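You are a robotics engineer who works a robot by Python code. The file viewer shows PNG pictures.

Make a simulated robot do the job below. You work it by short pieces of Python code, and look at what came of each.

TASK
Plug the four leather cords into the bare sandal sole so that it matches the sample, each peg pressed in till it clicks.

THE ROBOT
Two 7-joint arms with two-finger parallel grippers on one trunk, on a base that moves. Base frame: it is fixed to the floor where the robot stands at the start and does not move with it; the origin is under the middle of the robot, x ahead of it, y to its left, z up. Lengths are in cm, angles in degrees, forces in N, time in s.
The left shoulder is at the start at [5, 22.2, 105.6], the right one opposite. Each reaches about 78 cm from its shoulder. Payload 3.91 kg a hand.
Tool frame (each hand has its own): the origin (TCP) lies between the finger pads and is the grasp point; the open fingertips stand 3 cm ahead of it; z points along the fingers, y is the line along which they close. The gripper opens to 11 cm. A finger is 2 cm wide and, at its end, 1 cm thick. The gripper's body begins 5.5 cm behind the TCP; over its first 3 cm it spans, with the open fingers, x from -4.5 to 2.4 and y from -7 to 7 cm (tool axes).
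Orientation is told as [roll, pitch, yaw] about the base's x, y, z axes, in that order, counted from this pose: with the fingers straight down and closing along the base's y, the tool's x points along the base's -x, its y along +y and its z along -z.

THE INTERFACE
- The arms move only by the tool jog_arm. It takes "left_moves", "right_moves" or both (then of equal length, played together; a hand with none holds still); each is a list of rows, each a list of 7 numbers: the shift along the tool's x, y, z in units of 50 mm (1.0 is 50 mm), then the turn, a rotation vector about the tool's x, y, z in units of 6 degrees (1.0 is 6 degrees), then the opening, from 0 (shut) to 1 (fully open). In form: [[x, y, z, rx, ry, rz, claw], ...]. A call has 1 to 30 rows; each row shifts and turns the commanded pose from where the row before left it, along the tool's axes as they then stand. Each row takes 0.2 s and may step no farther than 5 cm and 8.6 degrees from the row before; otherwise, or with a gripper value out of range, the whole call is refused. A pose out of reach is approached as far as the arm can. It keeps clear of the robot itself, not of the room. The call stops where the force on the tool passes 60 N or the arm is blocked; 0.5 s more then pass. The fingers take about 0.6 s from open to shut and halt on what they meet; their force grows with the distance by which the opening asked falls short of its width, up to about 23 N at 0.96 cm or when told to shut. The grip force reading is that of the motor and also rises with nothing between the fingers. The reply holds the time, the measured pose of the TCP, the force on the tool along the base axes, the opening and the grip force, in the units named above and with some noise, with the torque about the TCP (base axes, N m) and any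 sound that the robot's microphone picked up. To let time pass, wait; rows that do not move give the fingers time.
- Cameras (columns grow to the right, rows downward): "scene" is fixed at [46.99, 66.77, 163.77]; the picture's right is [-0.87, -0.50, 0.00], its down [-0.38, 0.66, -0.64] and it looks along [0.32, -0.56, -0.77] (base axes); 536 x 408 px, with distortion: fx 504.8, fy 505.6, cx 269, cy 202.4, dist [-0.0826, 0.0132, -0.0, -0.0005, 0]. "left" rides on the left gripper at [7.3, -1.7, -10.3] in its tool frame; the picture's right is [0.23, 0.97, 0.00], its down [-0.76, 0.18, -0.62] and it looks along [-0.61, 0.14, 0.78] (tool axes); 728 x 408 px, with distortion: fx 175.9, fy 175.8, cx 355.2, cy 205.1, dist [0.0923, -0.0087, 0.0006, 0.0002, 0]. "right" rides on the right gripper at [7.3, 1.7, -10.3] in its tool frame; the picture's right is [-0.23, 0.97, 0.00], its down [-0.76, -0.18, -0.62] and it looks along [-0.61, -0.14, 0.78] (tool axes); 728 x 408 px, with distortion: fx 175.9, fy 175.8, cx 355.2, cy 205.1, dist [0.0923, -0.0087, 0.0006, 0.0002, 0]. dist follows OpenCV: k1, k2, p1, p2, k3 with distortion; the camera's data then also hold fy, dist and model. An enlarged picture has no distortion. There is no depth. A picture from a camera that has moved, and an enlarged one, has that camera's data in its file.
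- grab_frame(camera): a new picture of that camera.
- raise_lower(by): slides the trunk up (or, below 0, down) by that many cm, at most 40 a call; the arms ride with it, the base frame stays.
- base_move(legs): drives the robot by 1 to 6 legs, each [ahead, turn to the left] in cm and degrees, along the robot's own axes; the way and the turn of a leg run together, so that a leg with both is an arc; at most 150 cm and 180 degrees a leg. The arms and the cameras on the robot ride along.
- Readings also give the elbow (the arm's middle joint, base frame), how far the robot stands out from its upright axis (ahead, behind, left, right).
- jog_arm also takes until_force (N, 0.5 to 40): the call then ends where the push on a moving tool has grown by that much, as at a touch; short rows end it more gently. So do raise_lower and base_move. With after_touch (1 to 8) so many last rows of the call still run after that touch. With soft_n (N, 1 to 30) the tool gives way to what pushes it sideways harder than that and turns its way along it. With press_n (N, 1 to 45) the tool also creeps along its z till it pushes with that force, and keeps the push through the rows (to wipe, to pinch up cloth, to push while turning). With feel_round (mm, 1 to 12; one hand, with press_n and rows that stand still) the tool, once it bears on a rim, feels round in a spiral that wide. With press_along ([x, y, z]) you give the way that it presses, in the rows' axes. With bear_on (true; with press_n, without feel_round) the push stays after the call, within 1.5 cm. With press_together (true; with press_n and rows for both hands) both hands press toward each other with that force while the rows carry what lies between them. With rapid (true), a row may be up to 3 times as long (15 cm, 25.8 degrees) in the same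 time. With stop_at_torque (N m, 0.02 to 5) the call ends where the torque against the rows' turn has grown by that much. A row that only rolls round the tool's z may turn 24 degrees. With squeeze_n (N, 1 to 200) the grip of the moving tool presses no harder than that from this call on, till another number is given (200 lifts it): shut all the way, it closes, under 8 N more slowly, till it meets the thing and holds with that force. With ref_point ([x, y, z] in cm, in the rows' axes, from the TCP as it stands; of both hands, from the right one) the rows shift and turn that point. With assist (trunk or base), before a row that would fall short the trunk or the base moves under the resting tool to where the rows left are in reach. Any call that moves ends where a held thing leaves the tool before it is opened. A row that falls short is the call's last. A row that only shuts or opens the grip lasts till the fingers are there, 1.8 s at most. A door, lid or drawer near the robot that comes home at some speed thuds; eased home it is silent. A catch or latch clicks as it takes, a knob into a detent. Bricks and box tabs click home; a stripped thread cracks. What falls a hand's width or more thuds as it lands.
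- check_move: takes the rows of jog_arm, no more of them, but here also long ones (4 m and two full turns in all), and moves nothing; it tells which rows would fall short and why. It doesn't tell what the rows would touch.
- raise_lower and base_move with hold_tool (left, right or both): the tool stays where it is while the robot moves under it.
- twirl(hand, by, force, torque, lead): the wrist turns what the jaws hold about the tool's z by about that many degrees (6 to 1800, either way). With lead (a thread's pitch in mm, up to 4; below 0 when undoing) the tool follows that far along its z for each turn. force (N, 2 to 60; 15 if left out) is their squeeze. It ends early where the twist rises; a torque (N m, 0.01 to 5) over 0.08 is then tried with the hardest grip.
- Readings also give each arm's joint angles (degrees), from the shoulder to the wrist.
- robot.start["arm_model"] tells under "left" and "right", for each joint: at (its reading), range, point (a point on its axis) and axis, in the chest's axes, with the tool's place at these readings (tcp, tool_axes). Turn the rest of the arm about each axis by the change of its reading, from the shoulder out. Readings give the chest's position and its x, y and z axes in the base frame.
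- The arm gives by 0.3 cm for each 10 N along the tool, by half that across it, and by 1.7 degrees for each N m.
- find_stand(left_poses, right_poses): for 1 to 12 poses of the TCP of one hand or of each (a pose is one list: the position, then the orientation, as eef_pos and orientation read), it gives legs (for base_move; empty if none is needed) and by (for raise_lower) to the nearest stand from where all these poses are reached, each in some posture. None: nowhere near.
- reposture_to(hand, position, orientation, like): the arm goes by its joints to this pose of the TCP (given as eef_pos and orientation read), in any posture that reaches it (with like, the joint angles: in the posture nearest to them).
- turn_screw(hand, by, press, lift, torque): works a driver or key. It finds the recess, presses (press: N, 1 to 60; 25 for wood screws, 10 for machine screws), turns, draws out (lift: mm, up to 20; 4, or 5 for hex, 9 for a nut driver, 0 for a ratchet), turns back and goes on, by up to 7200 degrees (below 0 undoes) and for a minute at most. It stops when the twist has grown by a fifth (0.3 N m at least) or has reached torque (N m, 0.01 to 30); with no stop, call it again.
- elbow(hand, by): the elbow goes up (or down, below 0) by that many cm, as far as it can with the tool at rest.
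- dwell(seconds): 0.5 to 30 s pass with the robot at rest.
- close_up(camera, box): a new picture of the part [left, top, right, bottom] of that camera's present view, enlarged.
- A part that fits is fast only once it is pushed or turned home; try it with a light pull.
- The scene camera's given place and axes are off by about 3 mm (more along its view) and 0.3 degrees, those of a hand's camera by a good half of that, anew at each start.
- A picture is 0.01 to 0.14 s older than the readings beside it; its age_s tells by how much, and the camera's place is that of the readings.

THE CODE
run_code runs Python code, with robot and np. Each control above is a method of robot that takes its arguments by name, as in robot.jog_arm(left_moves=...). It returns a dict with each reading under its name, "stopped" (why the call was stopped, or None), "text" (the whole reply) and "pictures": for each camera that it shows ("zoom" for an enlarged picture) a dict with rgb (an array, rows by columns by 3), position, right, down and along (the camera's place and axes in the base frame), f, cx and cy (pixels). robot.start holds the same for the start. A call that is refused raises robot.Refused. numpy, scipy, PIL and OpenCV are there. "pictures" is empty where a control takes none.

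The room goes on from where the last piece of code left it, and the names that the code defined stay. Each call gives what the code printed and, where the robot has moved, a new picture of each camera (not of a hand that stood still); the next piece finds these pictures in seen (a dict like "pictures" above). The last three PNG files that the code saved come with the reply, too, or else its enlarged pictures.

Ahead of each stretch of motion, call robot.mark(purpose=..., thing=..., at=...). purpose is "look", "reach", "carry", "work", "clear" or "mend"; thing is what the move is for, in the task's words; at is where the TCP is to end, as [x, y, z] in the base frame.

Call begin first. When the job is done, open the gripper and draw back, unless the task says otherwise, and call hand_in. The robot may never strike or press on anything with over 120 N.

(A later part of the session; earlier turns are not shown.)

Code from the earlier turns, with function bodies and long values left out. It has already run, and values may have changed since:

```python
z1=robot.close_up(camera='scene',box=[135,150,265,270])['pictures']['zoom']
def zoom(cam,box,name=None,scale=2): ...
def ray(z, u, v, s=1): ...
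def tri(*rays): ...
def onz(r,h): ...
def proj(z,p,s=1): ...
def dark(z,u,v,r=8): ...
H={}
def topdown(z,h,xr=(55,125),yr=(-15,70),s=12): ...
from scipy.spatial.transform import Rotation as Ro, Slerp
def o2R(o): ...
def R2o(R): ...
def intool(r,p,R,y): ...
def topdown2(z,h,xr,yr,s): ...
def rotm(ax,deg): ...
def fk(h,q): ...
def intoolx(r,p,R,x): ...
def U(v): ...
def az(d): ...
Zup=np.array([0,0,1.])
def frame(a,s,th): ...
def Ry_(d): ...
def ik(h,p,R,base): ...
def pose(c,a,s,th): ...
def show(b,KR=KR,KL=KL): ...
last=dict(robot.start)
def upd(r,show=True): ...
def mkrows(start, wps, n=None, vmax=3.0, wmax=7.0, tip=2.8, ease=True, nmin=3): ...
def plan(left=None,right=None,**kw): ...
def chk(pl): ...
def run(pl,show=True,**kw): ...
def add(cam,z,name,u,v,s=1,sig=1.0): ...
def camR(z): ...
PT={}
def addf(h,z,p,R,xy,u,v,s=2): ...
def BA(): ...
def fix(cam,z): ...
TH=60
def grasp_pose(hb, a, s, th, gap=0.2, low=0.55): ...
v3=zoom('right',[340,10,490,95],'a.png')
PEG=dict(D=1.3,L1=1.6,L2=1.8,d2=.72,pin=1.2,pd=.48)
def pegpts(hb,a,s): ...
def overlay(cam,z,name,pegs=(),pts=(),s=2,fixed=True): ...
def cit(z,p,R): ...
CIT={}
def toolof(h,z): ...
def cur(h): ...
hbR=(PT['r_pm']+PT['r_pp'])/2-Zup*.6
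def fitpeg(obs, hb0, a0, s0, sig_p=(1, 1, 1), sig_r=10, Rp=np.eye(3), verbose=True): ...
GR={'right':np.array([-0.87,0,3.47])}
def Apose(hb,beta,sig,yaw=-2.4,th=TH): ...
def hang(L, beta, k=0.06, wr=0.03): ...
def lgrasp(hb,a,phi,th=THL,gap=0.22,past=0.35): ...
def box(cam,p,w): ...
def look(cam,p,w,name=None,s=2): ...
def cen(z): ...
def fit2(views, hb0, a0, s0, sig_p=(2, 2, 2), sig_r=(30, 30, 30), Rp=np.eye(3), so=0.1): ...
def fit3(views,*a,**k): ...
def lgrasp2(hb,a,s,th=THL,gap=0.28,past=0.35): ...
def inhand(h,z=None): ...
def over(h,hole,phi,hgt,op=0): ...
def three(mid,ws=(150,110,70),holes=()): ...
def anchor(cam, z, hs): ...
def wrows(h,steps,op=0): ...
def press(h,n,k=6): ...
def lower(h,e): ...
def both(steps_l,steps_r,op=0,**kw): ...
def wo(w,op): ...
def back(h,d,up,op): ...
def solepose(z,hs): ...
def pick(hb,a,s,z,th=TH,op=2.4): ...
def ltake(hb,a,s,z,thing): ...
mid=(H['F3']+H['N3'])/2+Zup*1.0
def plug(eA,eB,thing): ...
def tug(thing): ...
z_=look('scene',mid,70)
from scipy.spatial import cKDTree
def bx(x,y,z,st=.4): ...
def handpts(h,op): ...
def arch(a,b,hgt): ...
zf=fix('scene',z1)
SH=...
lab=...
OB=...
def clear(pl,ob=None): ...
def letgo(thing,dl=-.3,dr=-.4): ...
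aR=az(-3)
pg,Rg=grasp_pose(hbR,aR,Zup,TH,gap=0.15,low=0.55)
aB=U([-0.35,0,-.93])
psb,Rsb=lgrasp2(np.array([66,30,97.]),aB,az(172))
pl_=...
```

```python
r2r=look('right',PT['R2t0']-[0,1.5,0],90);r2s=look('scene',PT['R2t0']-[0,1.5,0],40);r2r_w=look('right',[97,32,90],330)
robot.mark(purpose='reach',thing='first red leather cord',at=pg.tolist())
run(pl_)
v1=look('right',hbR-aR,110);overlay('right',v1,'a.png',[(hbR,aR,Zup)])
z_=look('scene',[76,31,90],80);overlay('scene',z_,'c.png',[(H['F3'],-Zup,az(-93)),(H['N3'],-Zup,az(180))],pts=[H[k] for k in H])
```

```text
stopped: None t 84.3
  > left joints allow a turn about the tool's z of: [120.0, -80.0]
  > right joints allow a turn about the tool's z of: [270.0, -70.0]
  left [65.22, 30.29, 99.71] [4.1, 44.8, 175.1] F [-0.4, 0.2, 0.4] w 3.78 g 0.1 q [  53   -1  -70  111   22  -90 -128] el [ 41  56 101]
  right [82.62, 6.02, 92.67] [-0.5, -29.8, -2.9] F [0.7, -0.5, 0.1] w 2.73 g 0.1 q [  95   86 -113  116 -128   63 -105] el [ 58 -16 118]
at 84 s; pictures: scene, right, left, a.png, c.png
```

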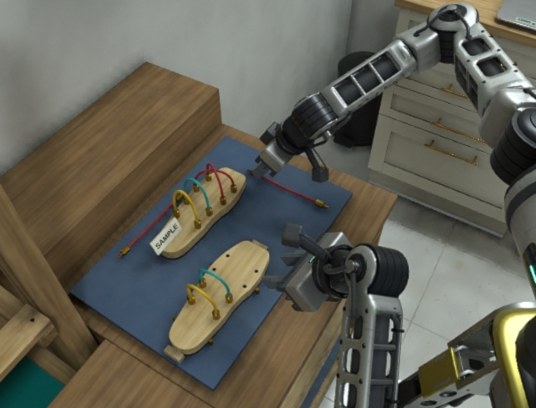

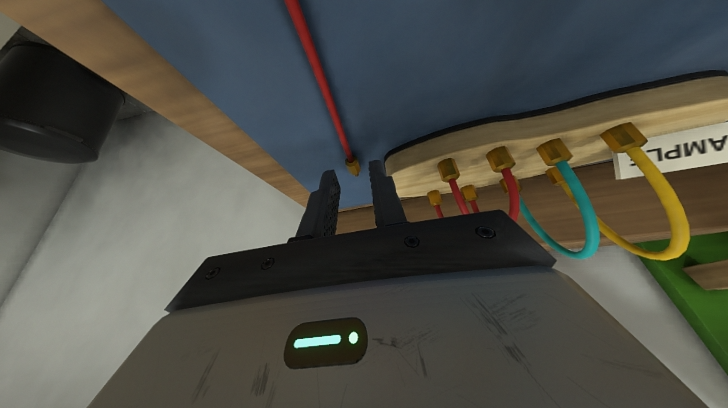

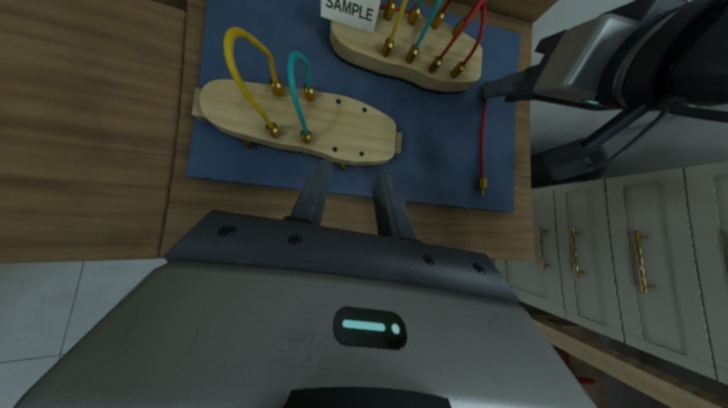

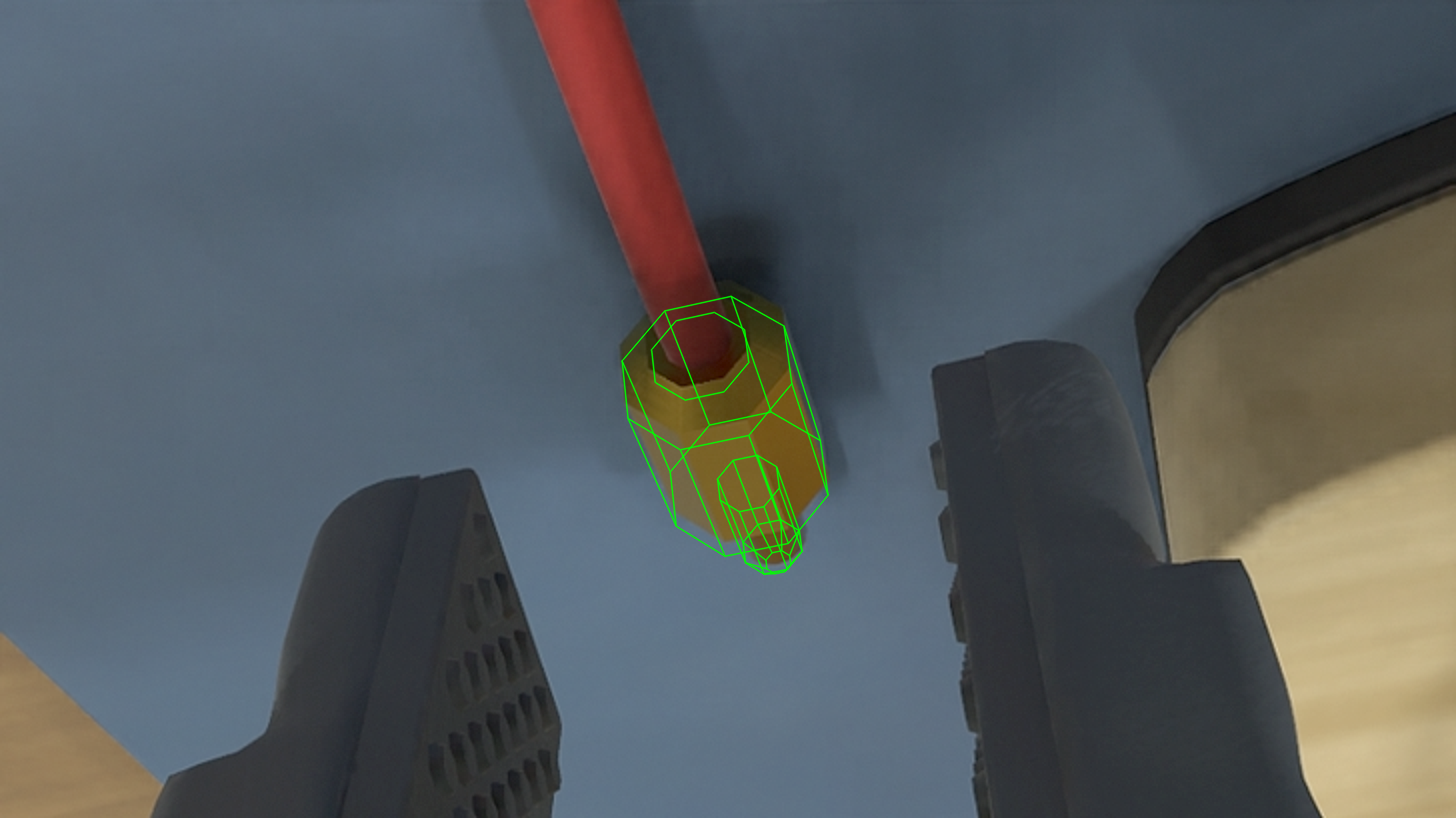

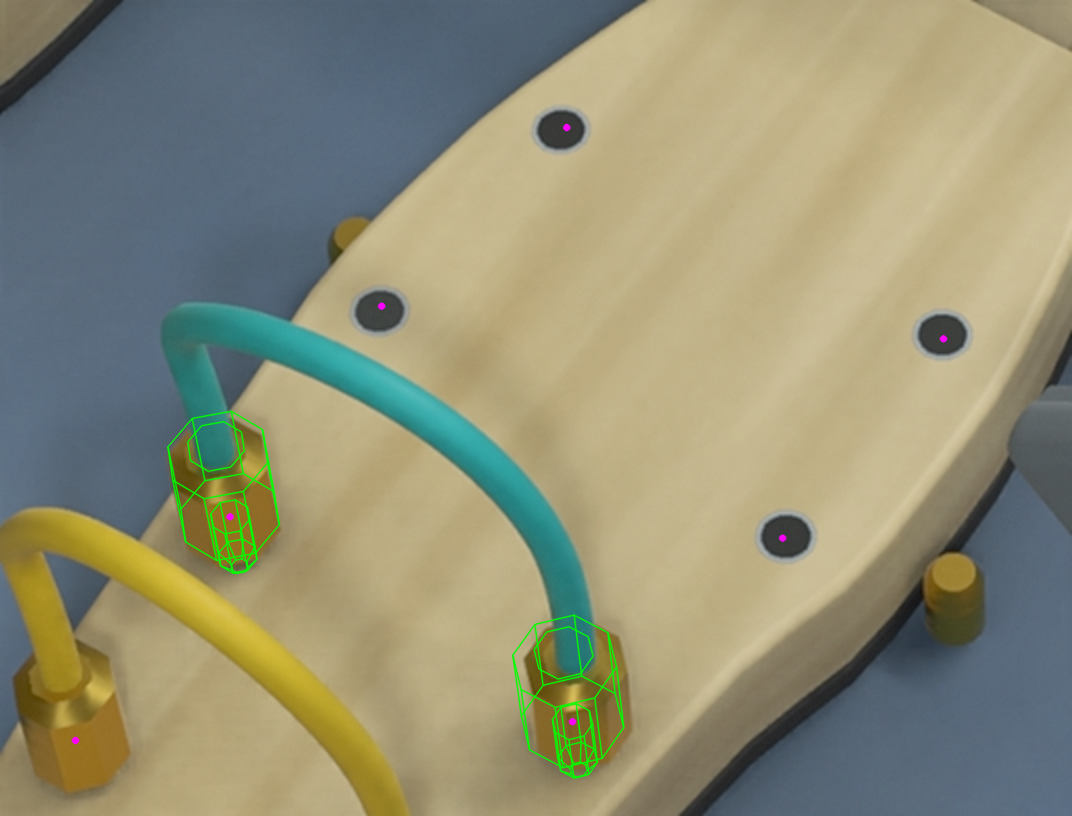

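```python
solepose(z_,{'F1':(561,130),'F2':(380,311),'N1':(942,334),'N2':(786,536)})
hb,a,s=fit2([(fix('right',v1),{(4,0):(680,435),(4,7):(750,419),(3,0):(724,543),(3,7):(789,530)})],hbR,aR,Zup,sig_p=(.1,.1,.1),sig_r=(1,1,1))
pick(hb,aR,Zup,v1,op=2.2)
v1=look('right',inhand('right')[0]-aR,70);overlay('right',v1,'a.png',[inhand('right',v1)])
OB['mine']=np.vstack([arch(H['N4'],H['F4'],7),arch(H['N3'],H['F3'],6)])
A2=Apose([81.5,28.5,101.5],58,120,28)
pl_=plan(right=[Apose([86,5.4,91],0,0),Apose([82.5,5.5,99],14,25,2),Apose([79.5,10,105],32,68,12),Apose([80.5,19,104],47,102,22),A2],vmax=2.2,wmax=6);chk(pl_);clear(pl_)
```

```text
sole shift [-0.09  0.16] 0.6090560534466261
fit rms px 0.7 max 1.0 offs [] | hb [86.62  5.61 87.49] a [ 1.   -0.05  0.  ] s az 154
stopped: None t 86.6
  > right joints allow a turn about the tool's z of: [270.0, -70.0]
  left [65.21, 30.3, 99.71] [4.1, 44.8, 175.1] F [0.6, 0.3, 0.0] w 3.78 g 0.1 q [  53   -1  -70  111   22  -90 -128] el [ 41  56 101]
  right [84.38, 5.7, 90.38] [0.4, -30.0, -3.3] F [1.0, -0.1, 0.0] w 1.1 g 23.2 q [  92   83 -114  110 -129   57 -104] el [ 59 -16 118]
26 rows: every row is in reach
right {'sample': (1.3, 'finger', 0)}
at 87 s; pictures: scene, right, a.png
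```

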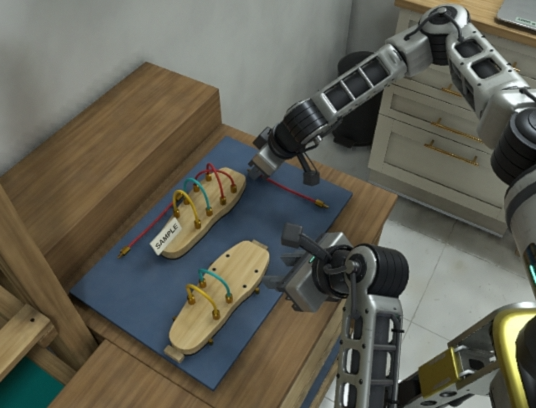

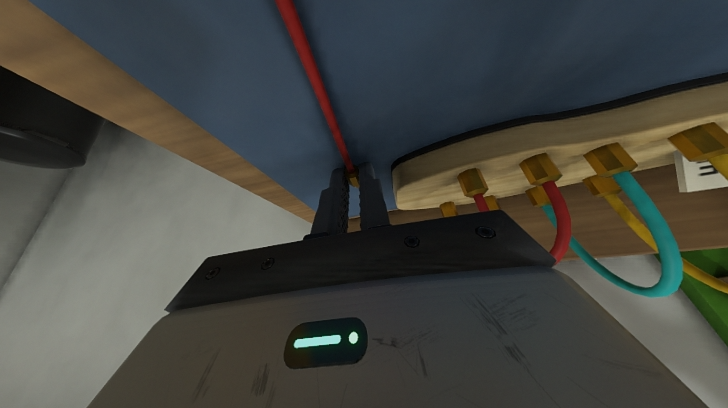

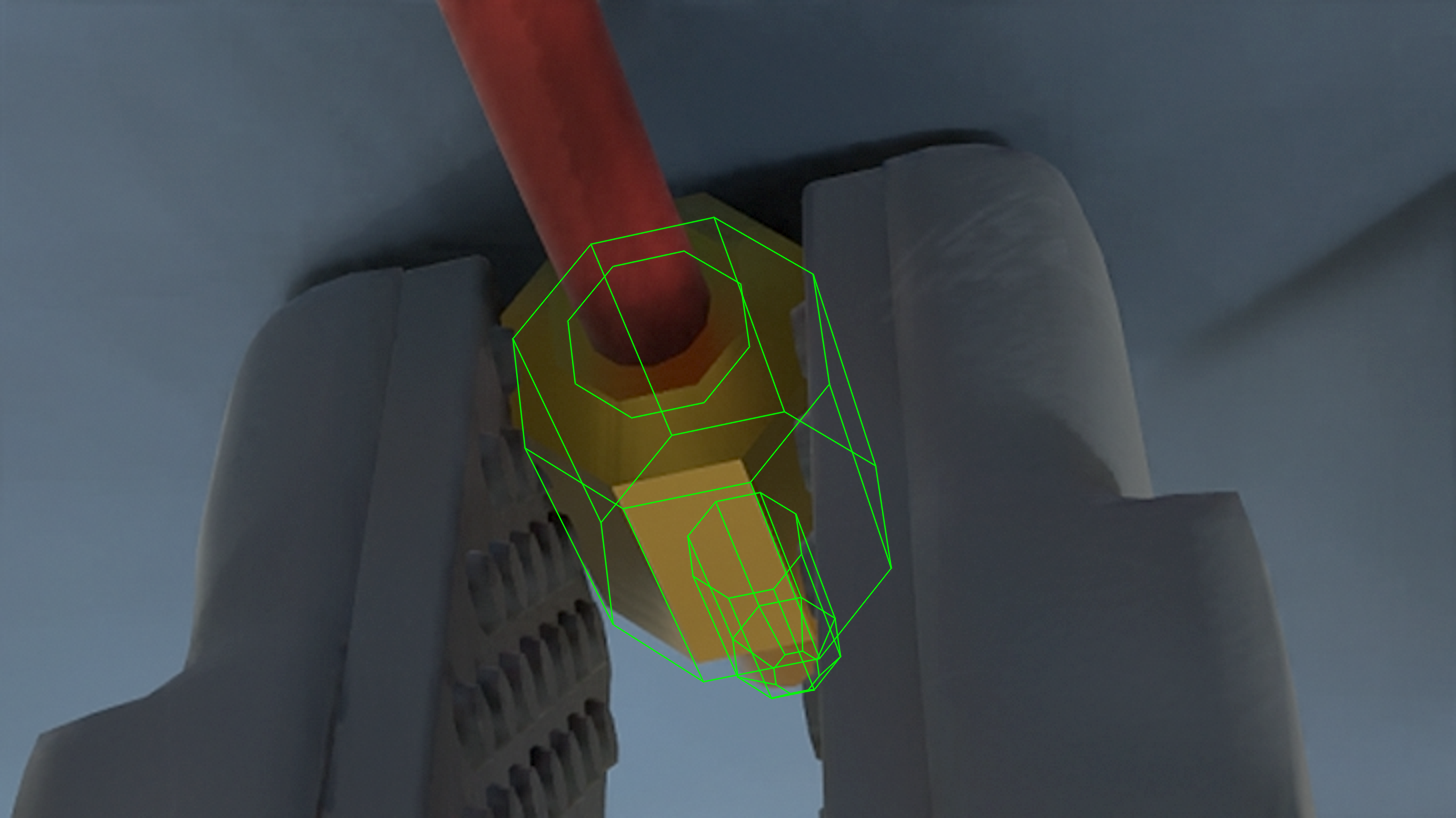

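```python
robot.mark(purpose='carry',thing='first red leather cord',at=A2[0].tolist())
run(pl_)
```

```text
stopped: None t 92.2
  > right joints allow a turn about the tool's z of: [340.0, -30.0]
  left [65.21, 30.27, 99.7] [4.1, 44.8, 175.1] F [-0.1, -0.2, -0.9] w 3.78 g 0.1 q [  52    0  -71  111   21  -89 -128] el [ 41  56 101]
  right [80.44, 25.41, 102.85] [67.6, 59.6, -31.8] F [0.6, 0.3, -0.3] w 1.1 g 23.3 q [  96   79 -119  107   22   22 -153] el [ 61 -14 118]
at 92 s; pictures: scene, right
```

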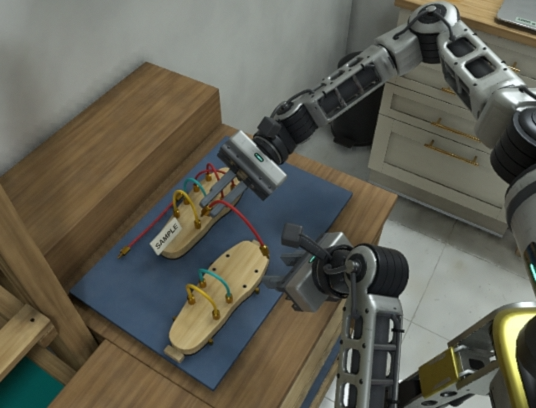

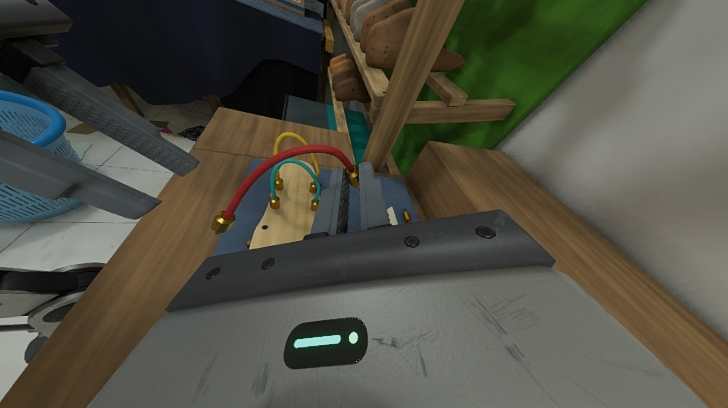

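```python
pB,e=tri(ray(fix('right',seen['right']),221,222),ray(fix('scene',seen['scene']),265,250));print(pB,e)
import time;time.sleep(1.0)
b0=look('left',pB,70)
b1=look('right',pB,80,'a.png');b2=look('scene',pB,50,'b.png');b3=look('left',pB,70,'c.png');print(cen(b0),cen(b3))
```

```text
[70.97 26.88 96.72] [0.03 0.03]
(np.float64(389.0434547699907), np.float64(153.89649583204692)) (np.float64(403.76129032258063), np.float64(126.43845500848896))
at 94 s; pictures: a.png, b.png, c.png
```

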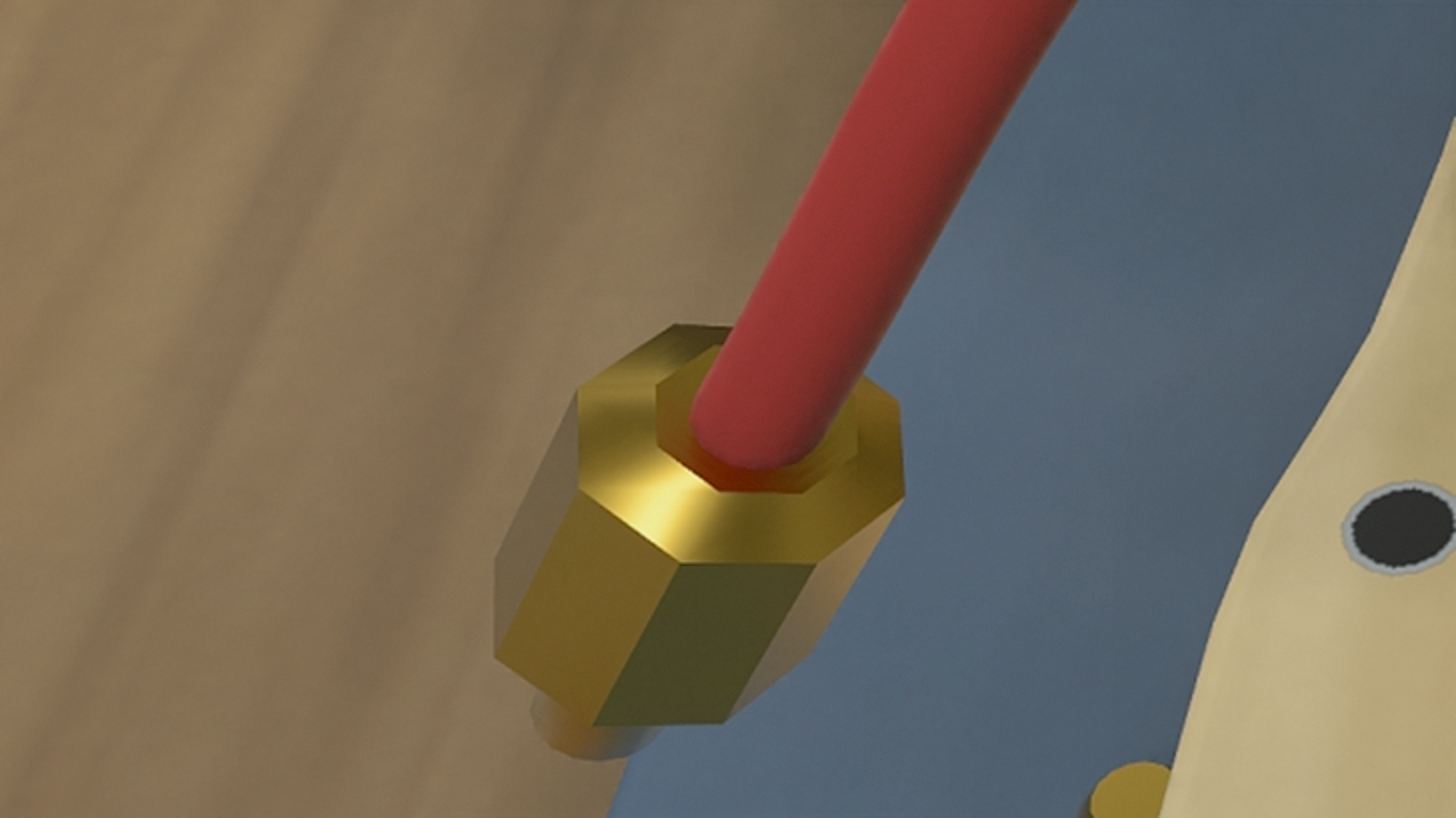

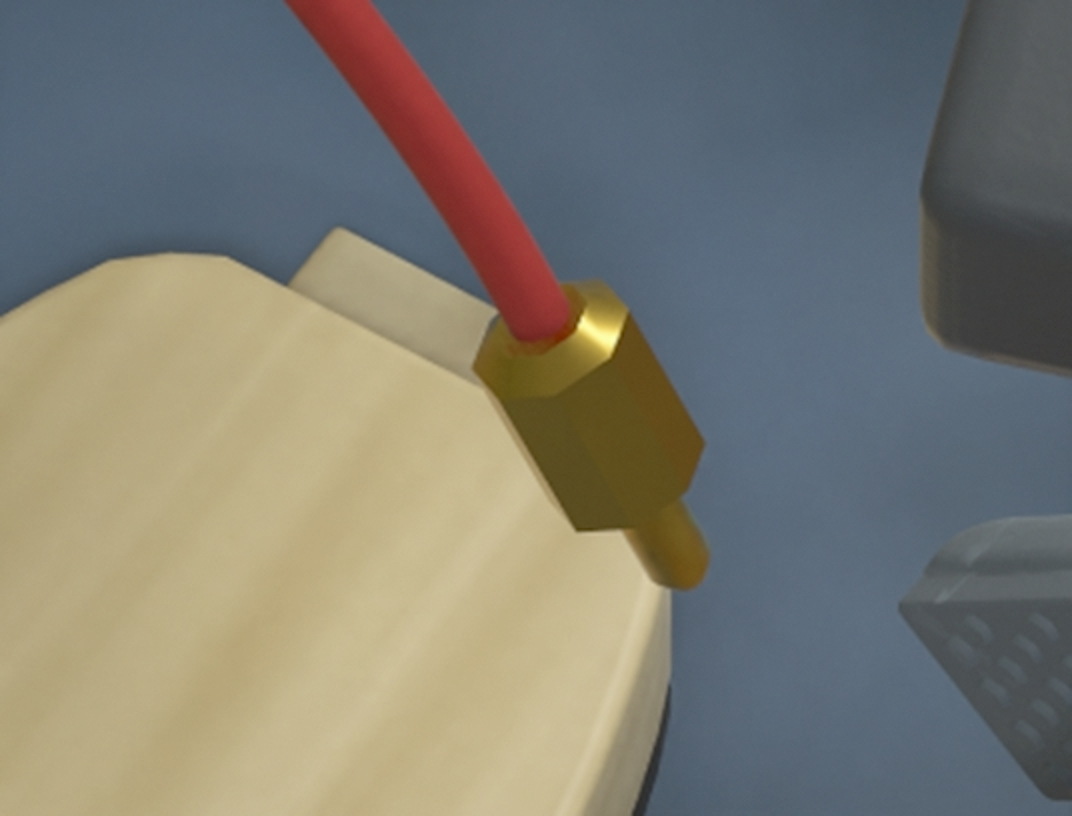

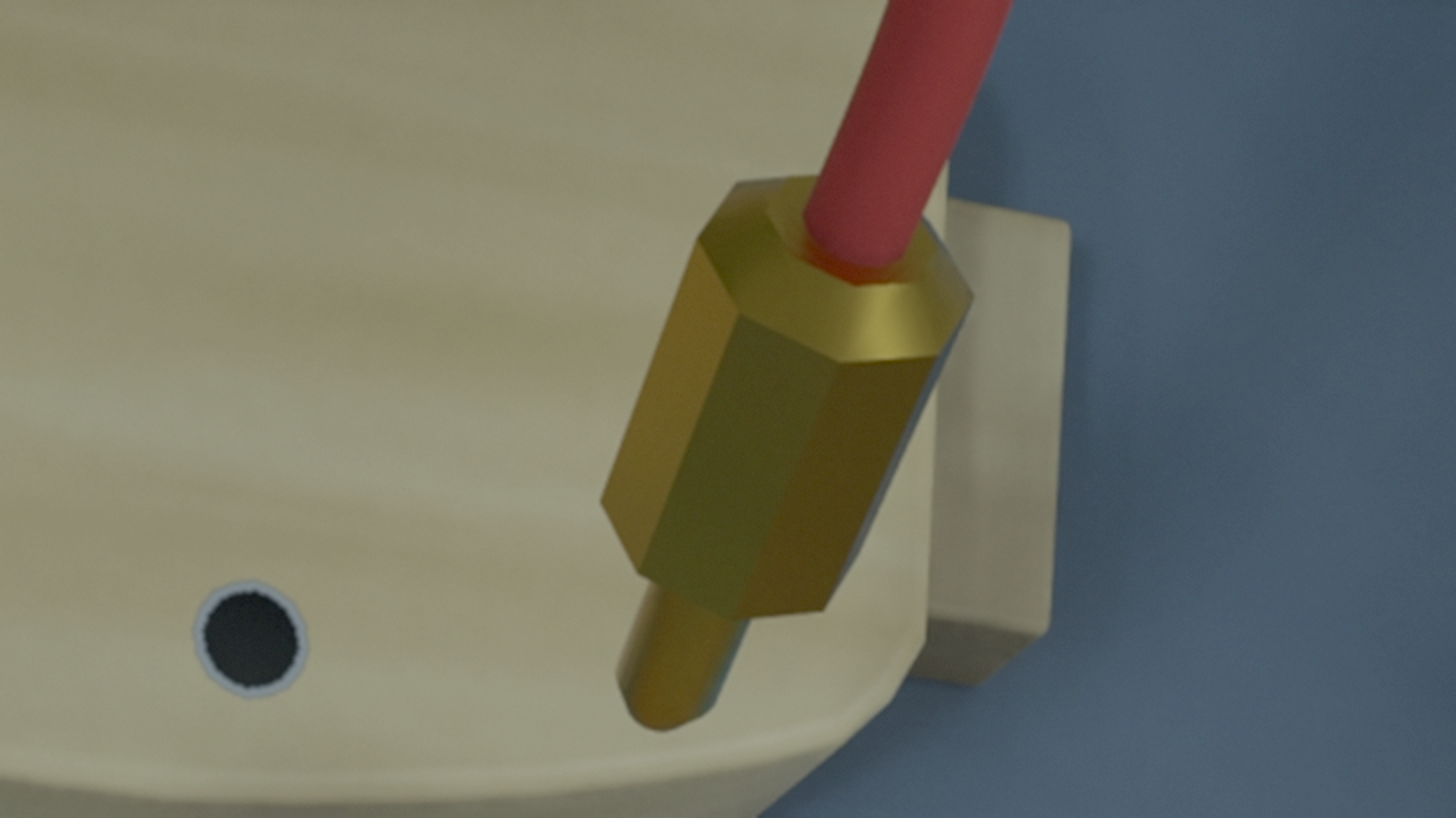

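```python
hb,a,s=fit3([(fix('left',b3),{(4,0):(740,314),(4,7):(839,362),(4,1):(697,241),(4,6):(938,356),(4,5):(973,296),(4,2):(738,183),(3,0):(639,573),(3,7):(733,618),(3,6):(825,609),(3,1):(601,501)}),
 (fix('scene',b2),{(4,1):(500,401),(4,0):(558,396),(4,7):(611,357),(4,6):(628,309),(4,2):(473,368),(4,5):(600,280),(3,1):(578,531),(3,7):(687,490),(3,6):(705,443)}),
 (fix('right',b1),{(4,6):(580,488),(4,5):(680,563),(4,4):(814,564),(4,7):(578,387),(4,3):(905,495),(4,0):(674,323),(3,6):(495,656),(3,5):(592,725),(3,4):(724,722)})],pB-Zup,-Zup,az(165))
b4=look('left',pB,70);overlay('left',b4,'a.png',[(hb,a,s)],s=1)
pb,Rb=lgrasp2(hb,a,s);print(R2o(Rb))
for ph in (170,178,185):
    w=over('left','N1',ph,0)
    rows=mkrows((*cur('left'),4),[(pb-3*Rb[:,2],Rb,3.4),(pb,Rb,2.8),w],vmax=2,wmax=7);chk({'left_moves':rows})
clear({'left_moves':mkrows((*cur('left'),4),[(pb-3*Rb[:,2],Rb,3.4),(pb,Rb,2.8)],n=10),'right_moves':[[0]*7]*10})
```

```text
(0, 0) fit rms px 1.0 max 2.3 offs [ 0.02 -0.03  0.01  0.02 -0.11  0.04] | hb [70.84 26.43 95.93] a [-0.43 -0.03 -0.9 ] s az 147
[ 19.1   41.72 165.24]
12 rows: every row is in reach
13 rows: every row is in reach
14 rows: every row is in reach
left {'mine': (5.5, 'finger', 9), 'sole': (5.7, 'finger', 9)}
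right {}
hands 5.702085351104312
at 94 s; pictures: scene, a.png
```

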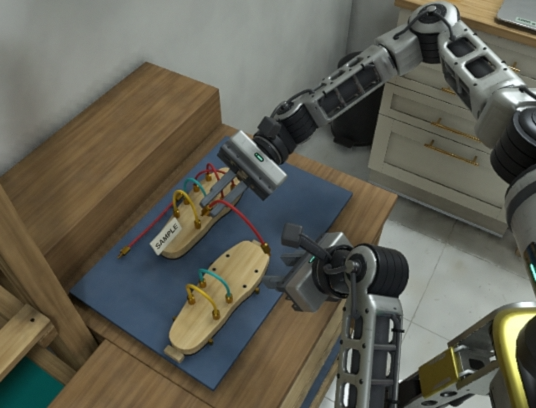

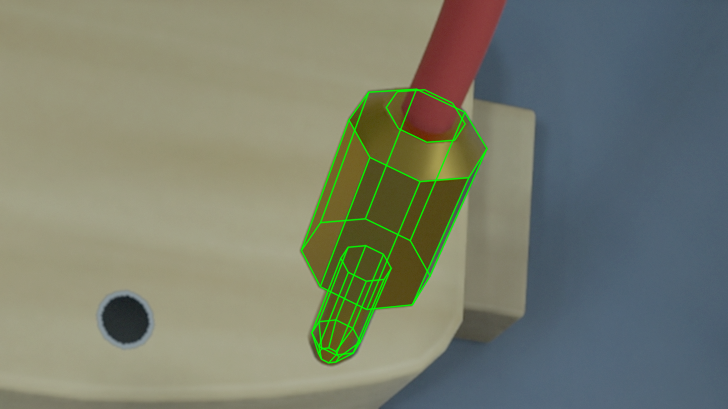

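```python
ltake(hb,a,s,b4,'free peg of the first red cord')
c1=look('left',hb+Zup,70);overlay('left',c1,'a.png',[inhand('left',c1)])
GR['right']=np.array([-0.76,0,3.54]);GR['left']=np.array([-1.4,0.04,2.72])
pl_=plan(right=[over('right','F2',-93,4.5),over('right','F2',-93,1.9)],left=[over('left','N1',178,1.9)],vmax=1.5,wmax=4);chk(pl_);clear(pl_)
```

```text
every row is in reach
stopped: None t 96.9
  > left joints allow a turn about the tool's z of: [220.0, -120.0]
  left [70.45, 27.36, 98.73] [19.3, 41.4, 165.6] F [-0.4, -0.1, 0.6] w 1.1 g 22.6 q [  54   -3  -63   92   47  -70 -154] el [ 42  55 102]
  right [80.44, 25.38, 102.84] [67.5, 59.6, -31.8] F [0.3, 0.2, 0.0] w 1.1 g 23.1 q [  96   79 -120  107   21   22 -152] el [ 61 -14 118]
12 rows: every row is in reach
left {'sole': (2.1, 'finger', 11), 'mine': (5.0, 'finger', 11)}
right {'mine': (2.9, 'finger', 8), 'sample': (2.9, 'body', 11), 'sole': (2.0, 'finger', 11)}
hands 3.0608829198586767
at 97 s; pictures: scene, left, a.png
```

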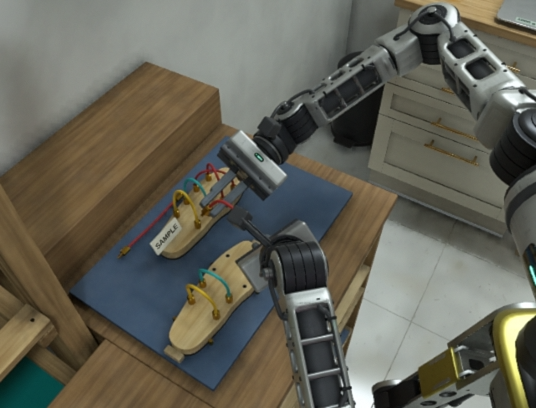

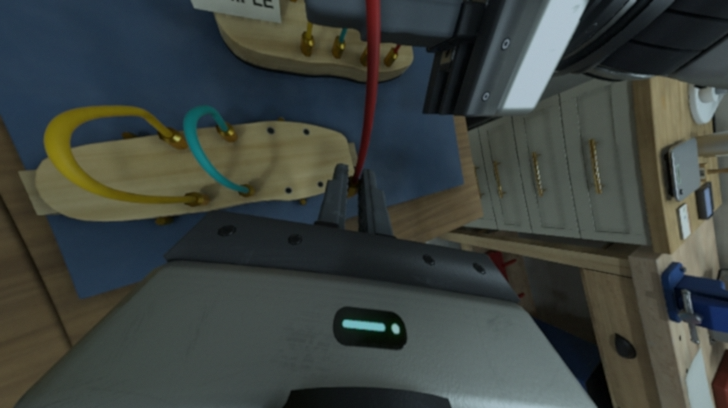

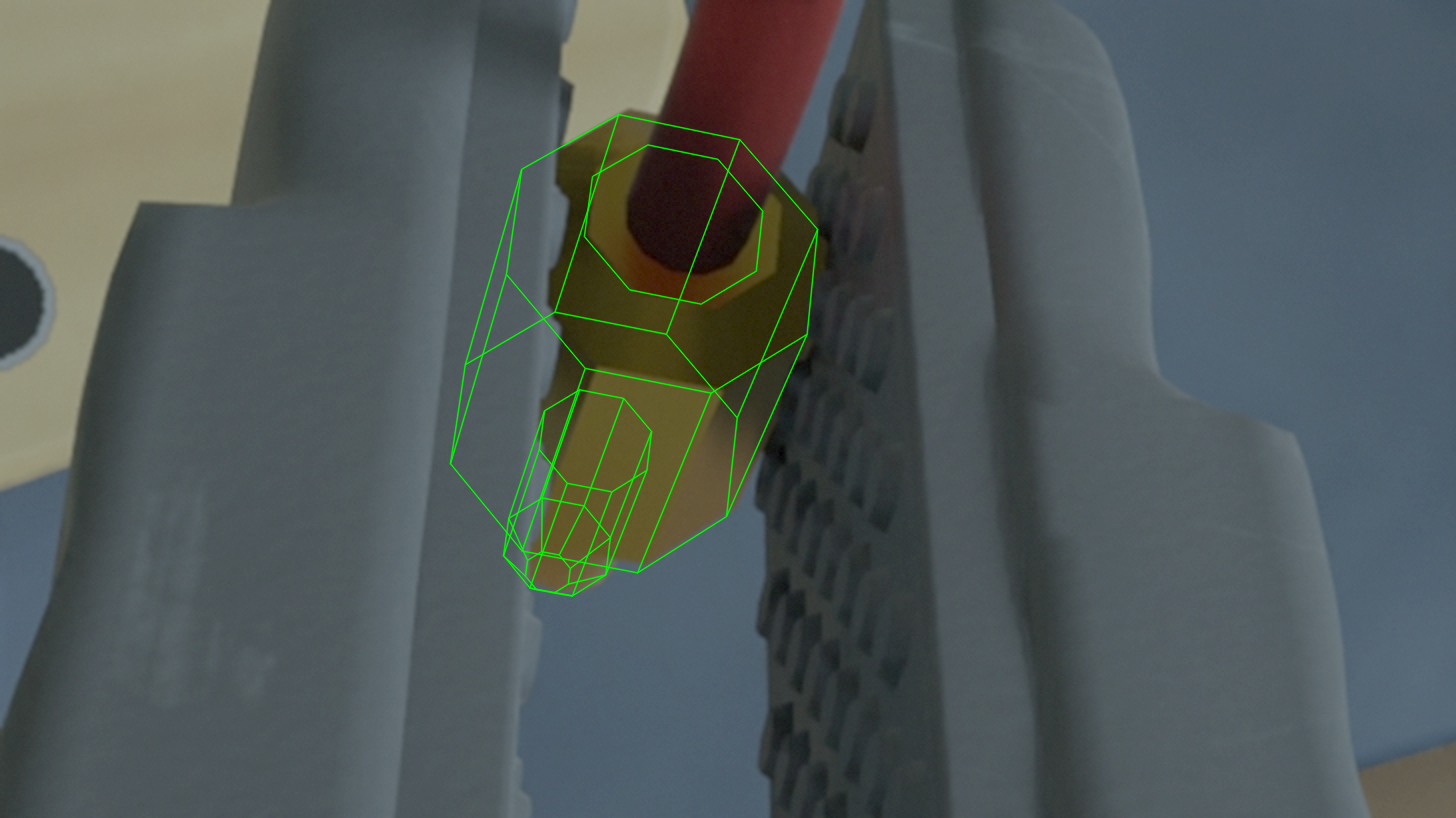

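```python
robot.mark(purpose='carry',thing='first red leather cord',at=over('right','F2',-93,1.9)[0].tolist())
run(pl_)
mid=(H['F2']+H['N1'])/2+Zup*1.0
zr_,zl_,zs_=three(mid,(150,135,75),holes=H)
```

```text
stopped: None t 100.5
  > left joints allow a turn about the tool's z of: [120.0, -30.0]
  > right joints allow a turn about the tool's z of: [290.0, -100.0]
  left [70.76, 27.45, 94.13] [0.4, 64.8, 178.1] F [-1.2, -0.5, -0.6] w 1.1 g 22.8 q [  40   -6  -78   95  -15  -68 -121] el [38 51 96]
  right [79.09, 28.28, 94.02] [-0.7, 60.0, -93.7] F [-0.3, 0.6, -0.2] w 1.1 g 22.0 q [  98   65 -129   99   -4   22 -100] el [ 65  -9 119]
at 100 s; pictures: scene, right, left, a.png, b.png, c.png
```

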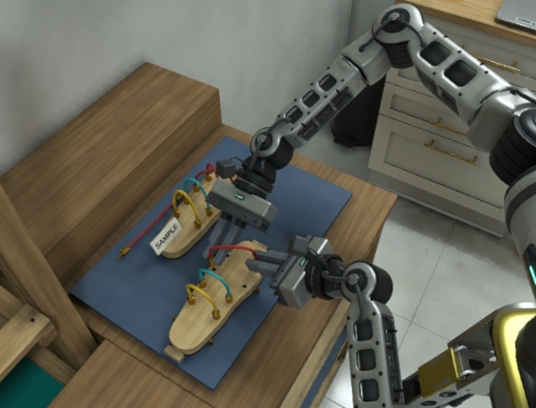

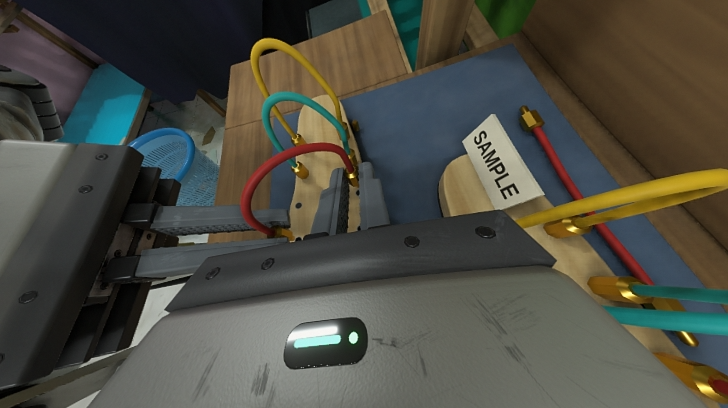

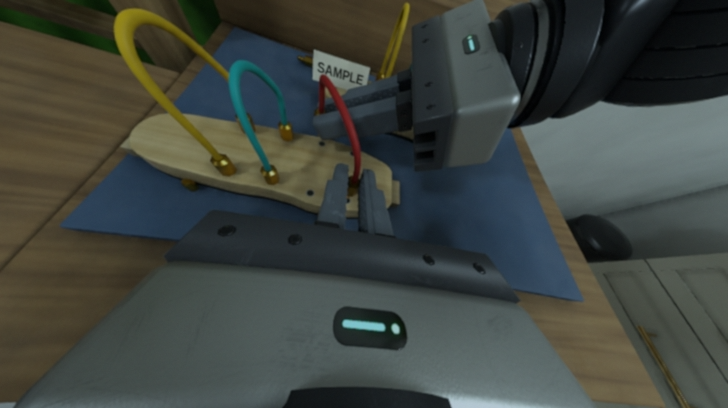

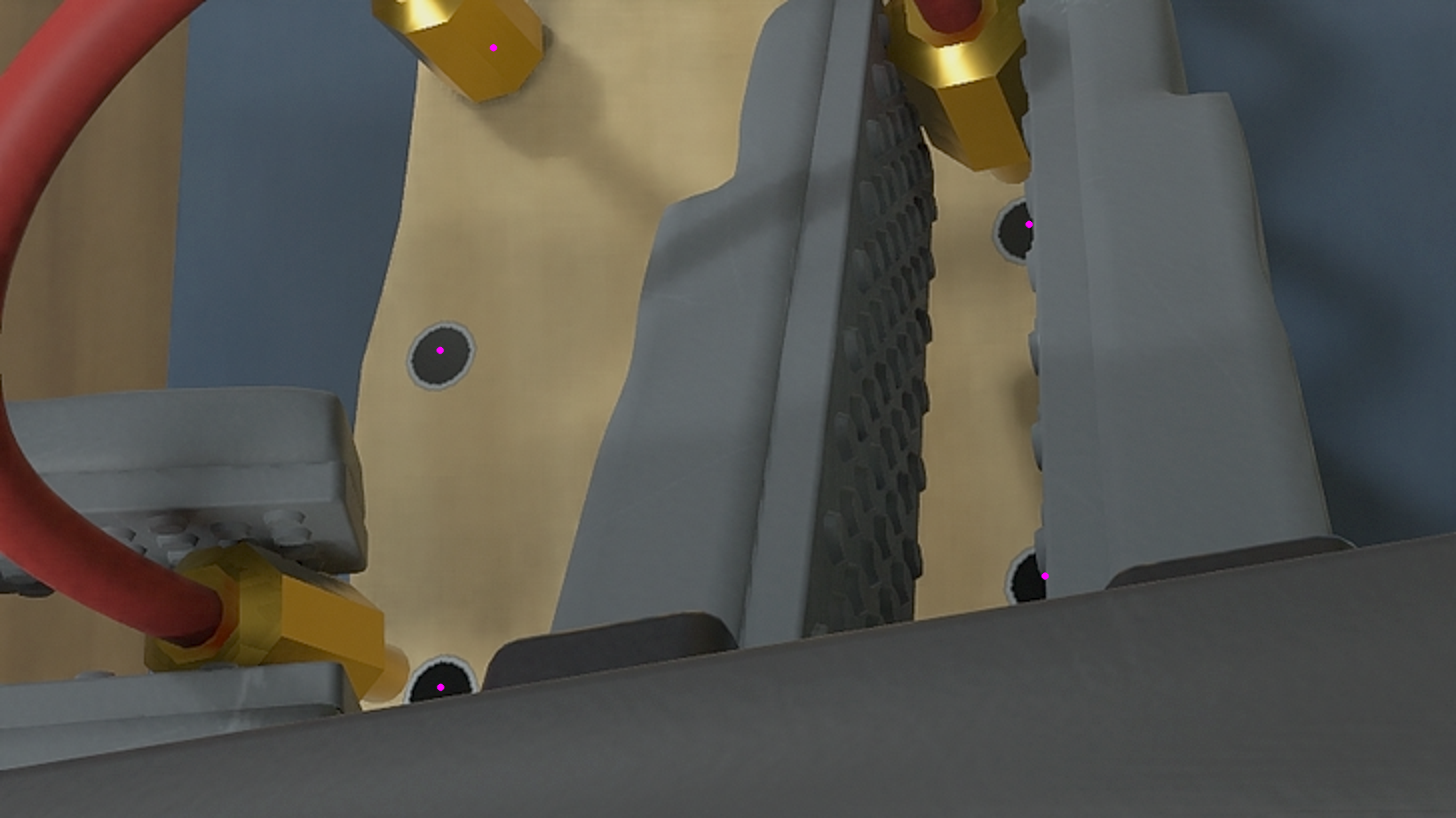

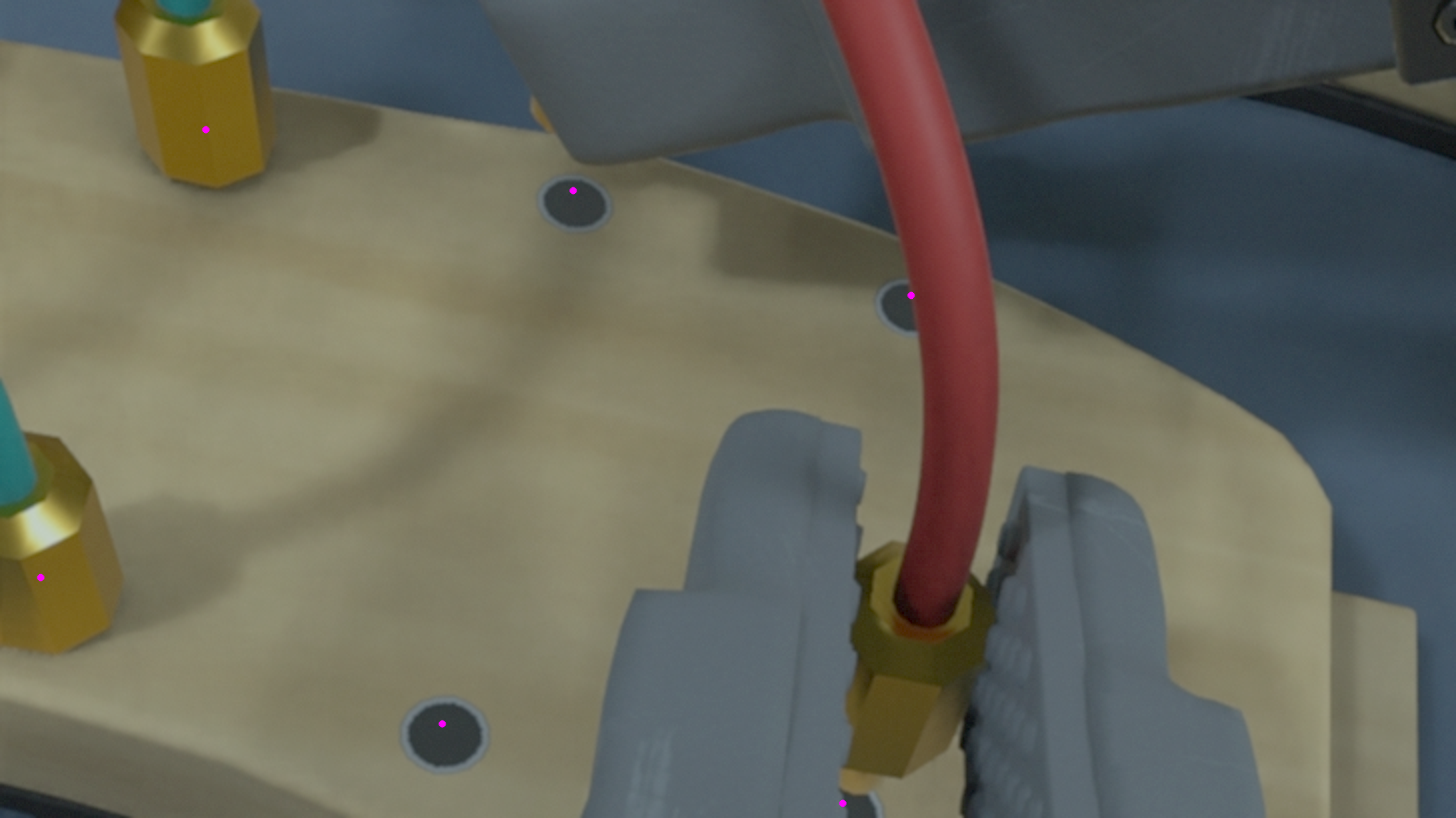

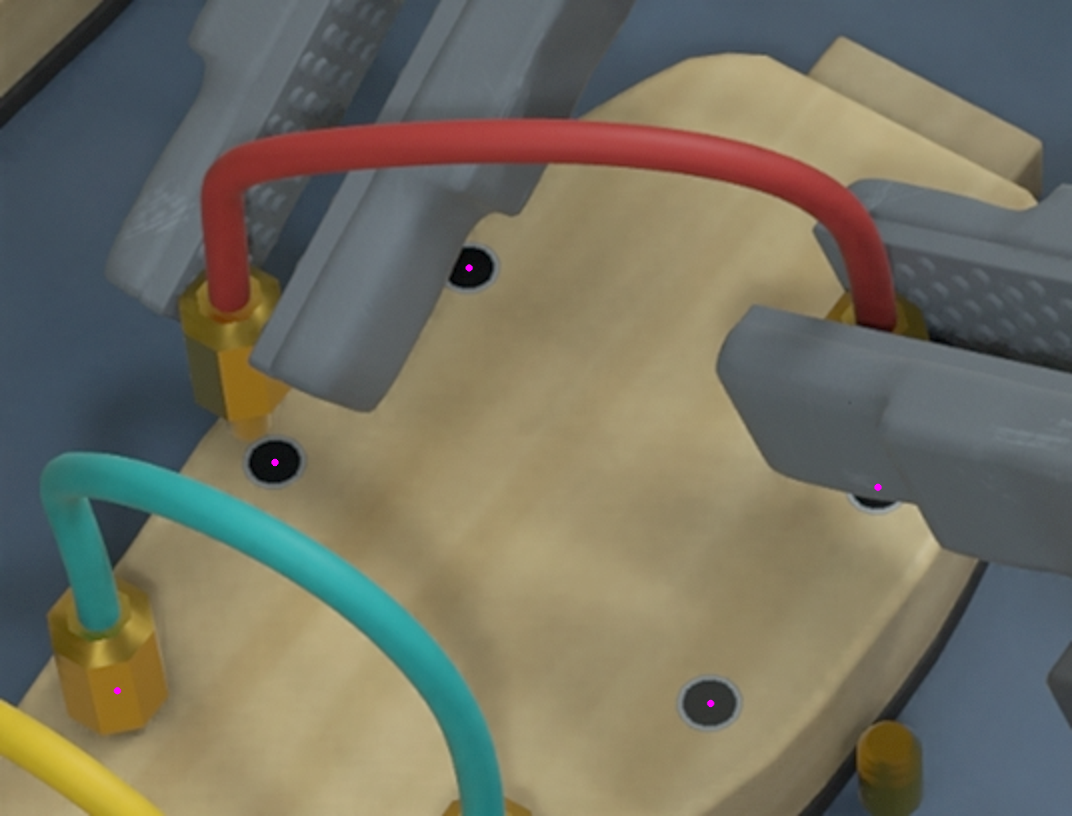

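```python
ar=anchor('right',zr_,{'F2':(1026,231),'N2':(441,356),'N1':(441,693)});al=anchor('left',zl_,{'F2':(575,203),'N2':(445,735),'F1':(910,307)});as_=anchor('scene',zs_,{'F2':(275,461),'N2':(710,703)})
gA=inhand('right',zr_);gB=inhand('left',zl_)
fA=fit2([(ar,{(4,0):(936,89),(4,7):(995,77),(3,0):(974,172)}),
 (as_,{(4,4):(183,333),(4,3):(216,350),(4,5):(179,295),(3,4):(194,401),(3,3):(227,420),(3,2):(269,414)})],*gA,so=.03,sig_r=(3,3,3))
fB=fit2([(al,{(4,0):(875,673),(4,7):(940,686),(3,0):(844,767),(3,7):(903,777),(3,6):(949,748),(4,3):(893,540)}),
 (ar,{(4,3):(283,575),(4,2):(243,542),(4,4):(281,634),(3,3):(382,613),(3,4):(384,668),'tip':(397,679)}),(as_,{'top':(877,315)})],*gB,so=.03,sig_r=(3,3,3))
eA=fA[0]+fA[1]*PEG['pin']-H['F2'];eB=fB[0]+fB[1]*PEG['pin']-H['N1'];print(eA,eB)
p,R=toolof('right',zr_);print('A in tool',R.T@(fA[0]-(ar['position']-fix('right',zr_)['position'])-p))
overlay('right',ar,'a.png',[fA,fB],fixed=False)
```

```text
right shift [0.04 0.03 0.08] [ 1.  0. -1.  0. -0. -1.]
left shift [0.04 0.03 0.13] [-0. -0. -0.  0.  1. -0.]
scene shift [-0.  0. -0.] [-0.  1.  0. -1.]
fit rms px 1.0 max 2.4 offs [-0.02 -0.01 -0.  ] | hb [79.28 30.89 91.85] a [ 0.  0. -1.] s az -93
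fit rms px 1.0 max 2.0 offs [-0.01 -0.01 -0.   -0.   -0.01  0.  ] | hb [72.52 27.33 91.75] a [ 0.02 -0.   -1.  ] s az 178
[0.13 0.24 0.9 ] [-0.03  0.02  0.8 ]
A in tool [-0.78 -0.02  3.57]
at 100 s; pictures: a.png
```

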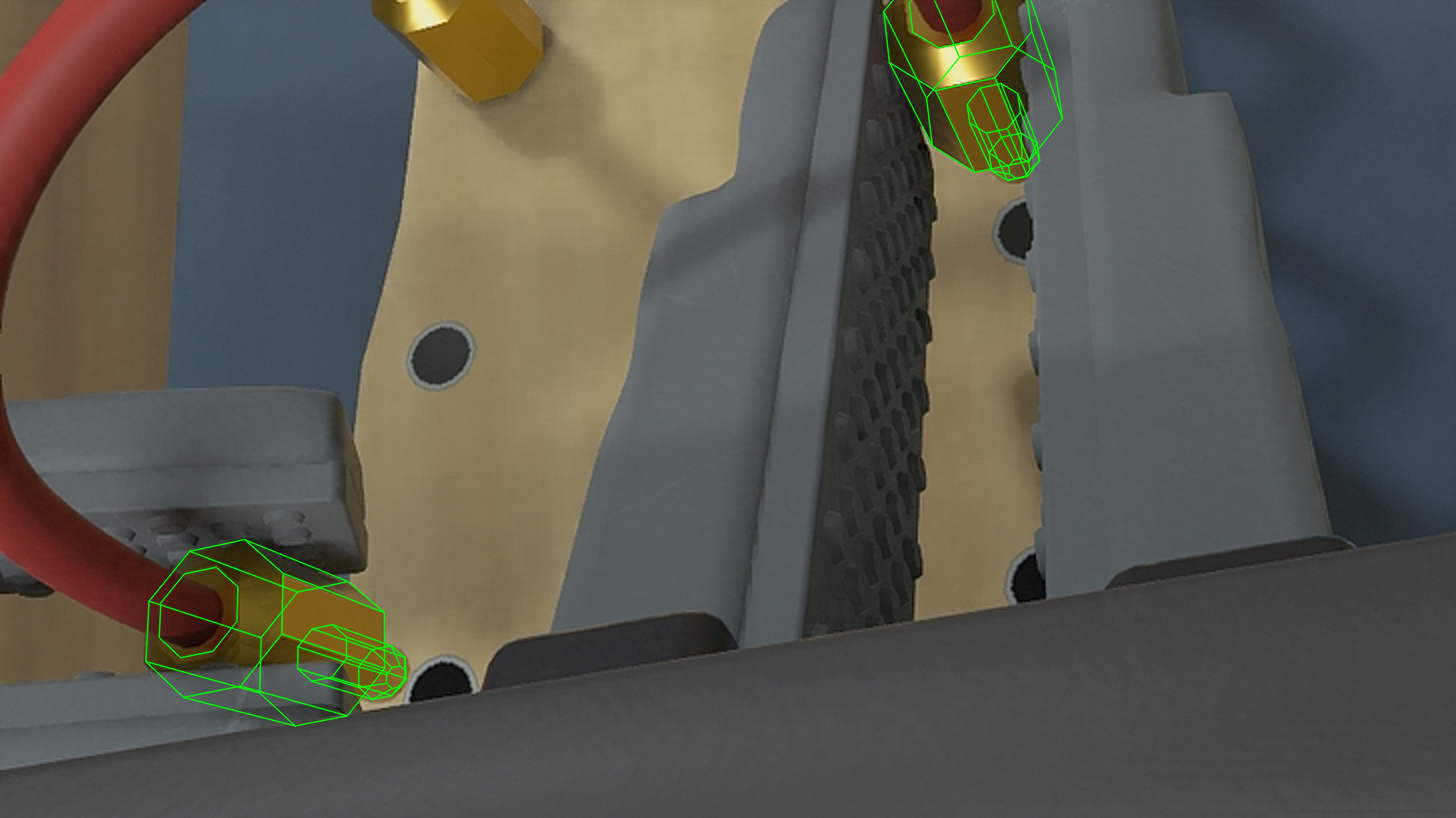

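```python
print(plug(eA,eB,'pegs of the first red cord'))
z_=look('scene',mid,75);overlay('scene',z_,'c.png',[(H['F2'],-Zup,az(-93)),(H['N1'],-Zup,az(178))],pts=[H['F1'],H['N2']],s=2)
```

```text
stopped: None t 102.4
  > left joints allow a turn about the tool's z of: [120.0, -30.0]
  > right joints allow a turn about the tool's z of: [300.0, -100.0]
  left [70.7, 27.32, 92.59] [0.1, 65.1, 177.8] F [0.1, 0.6, 3.7] w 1.1 g 23.4 q [  38   -6  -78   93  -16  -66 -120] el [37 51 95]
  right [78.93, 28.08, 92.47] [-0.6, 60.2, -93.8] F [0.1, 0.2, 3.7] w 1.1 g 23.3 q [  93   65 -126   98   -3   22 -104] el [ 65  -8 117]
pin depth {'right': np.float64(0.7085130290507067), 'left': np.float64(0.6303540412604463)}
stopped: None t 104.2
  > right joints allow a turn about the tool's z of: [300.0, -100.0]
  left [70.69, 27.32, 92.58] [0.1, 65.3, 177.8] F [1.9, 1.2, 3.6] w 1.1 g 23.0 q [  38   -5  -78   93  -17  -66 -119] el [37 51 95]
  right [79.08, 28.02, 92.05] [-0.2, 61.3, -93.1] F [-1.7, -5.0, 20.3] w 1.1 g 23.6 q [  90   65 -122   97   -1   22 -106] el [ 65  -9 117]
right depth 1.086334335084004
False
at 104 s; pictures: scene, right, left, c.png
```

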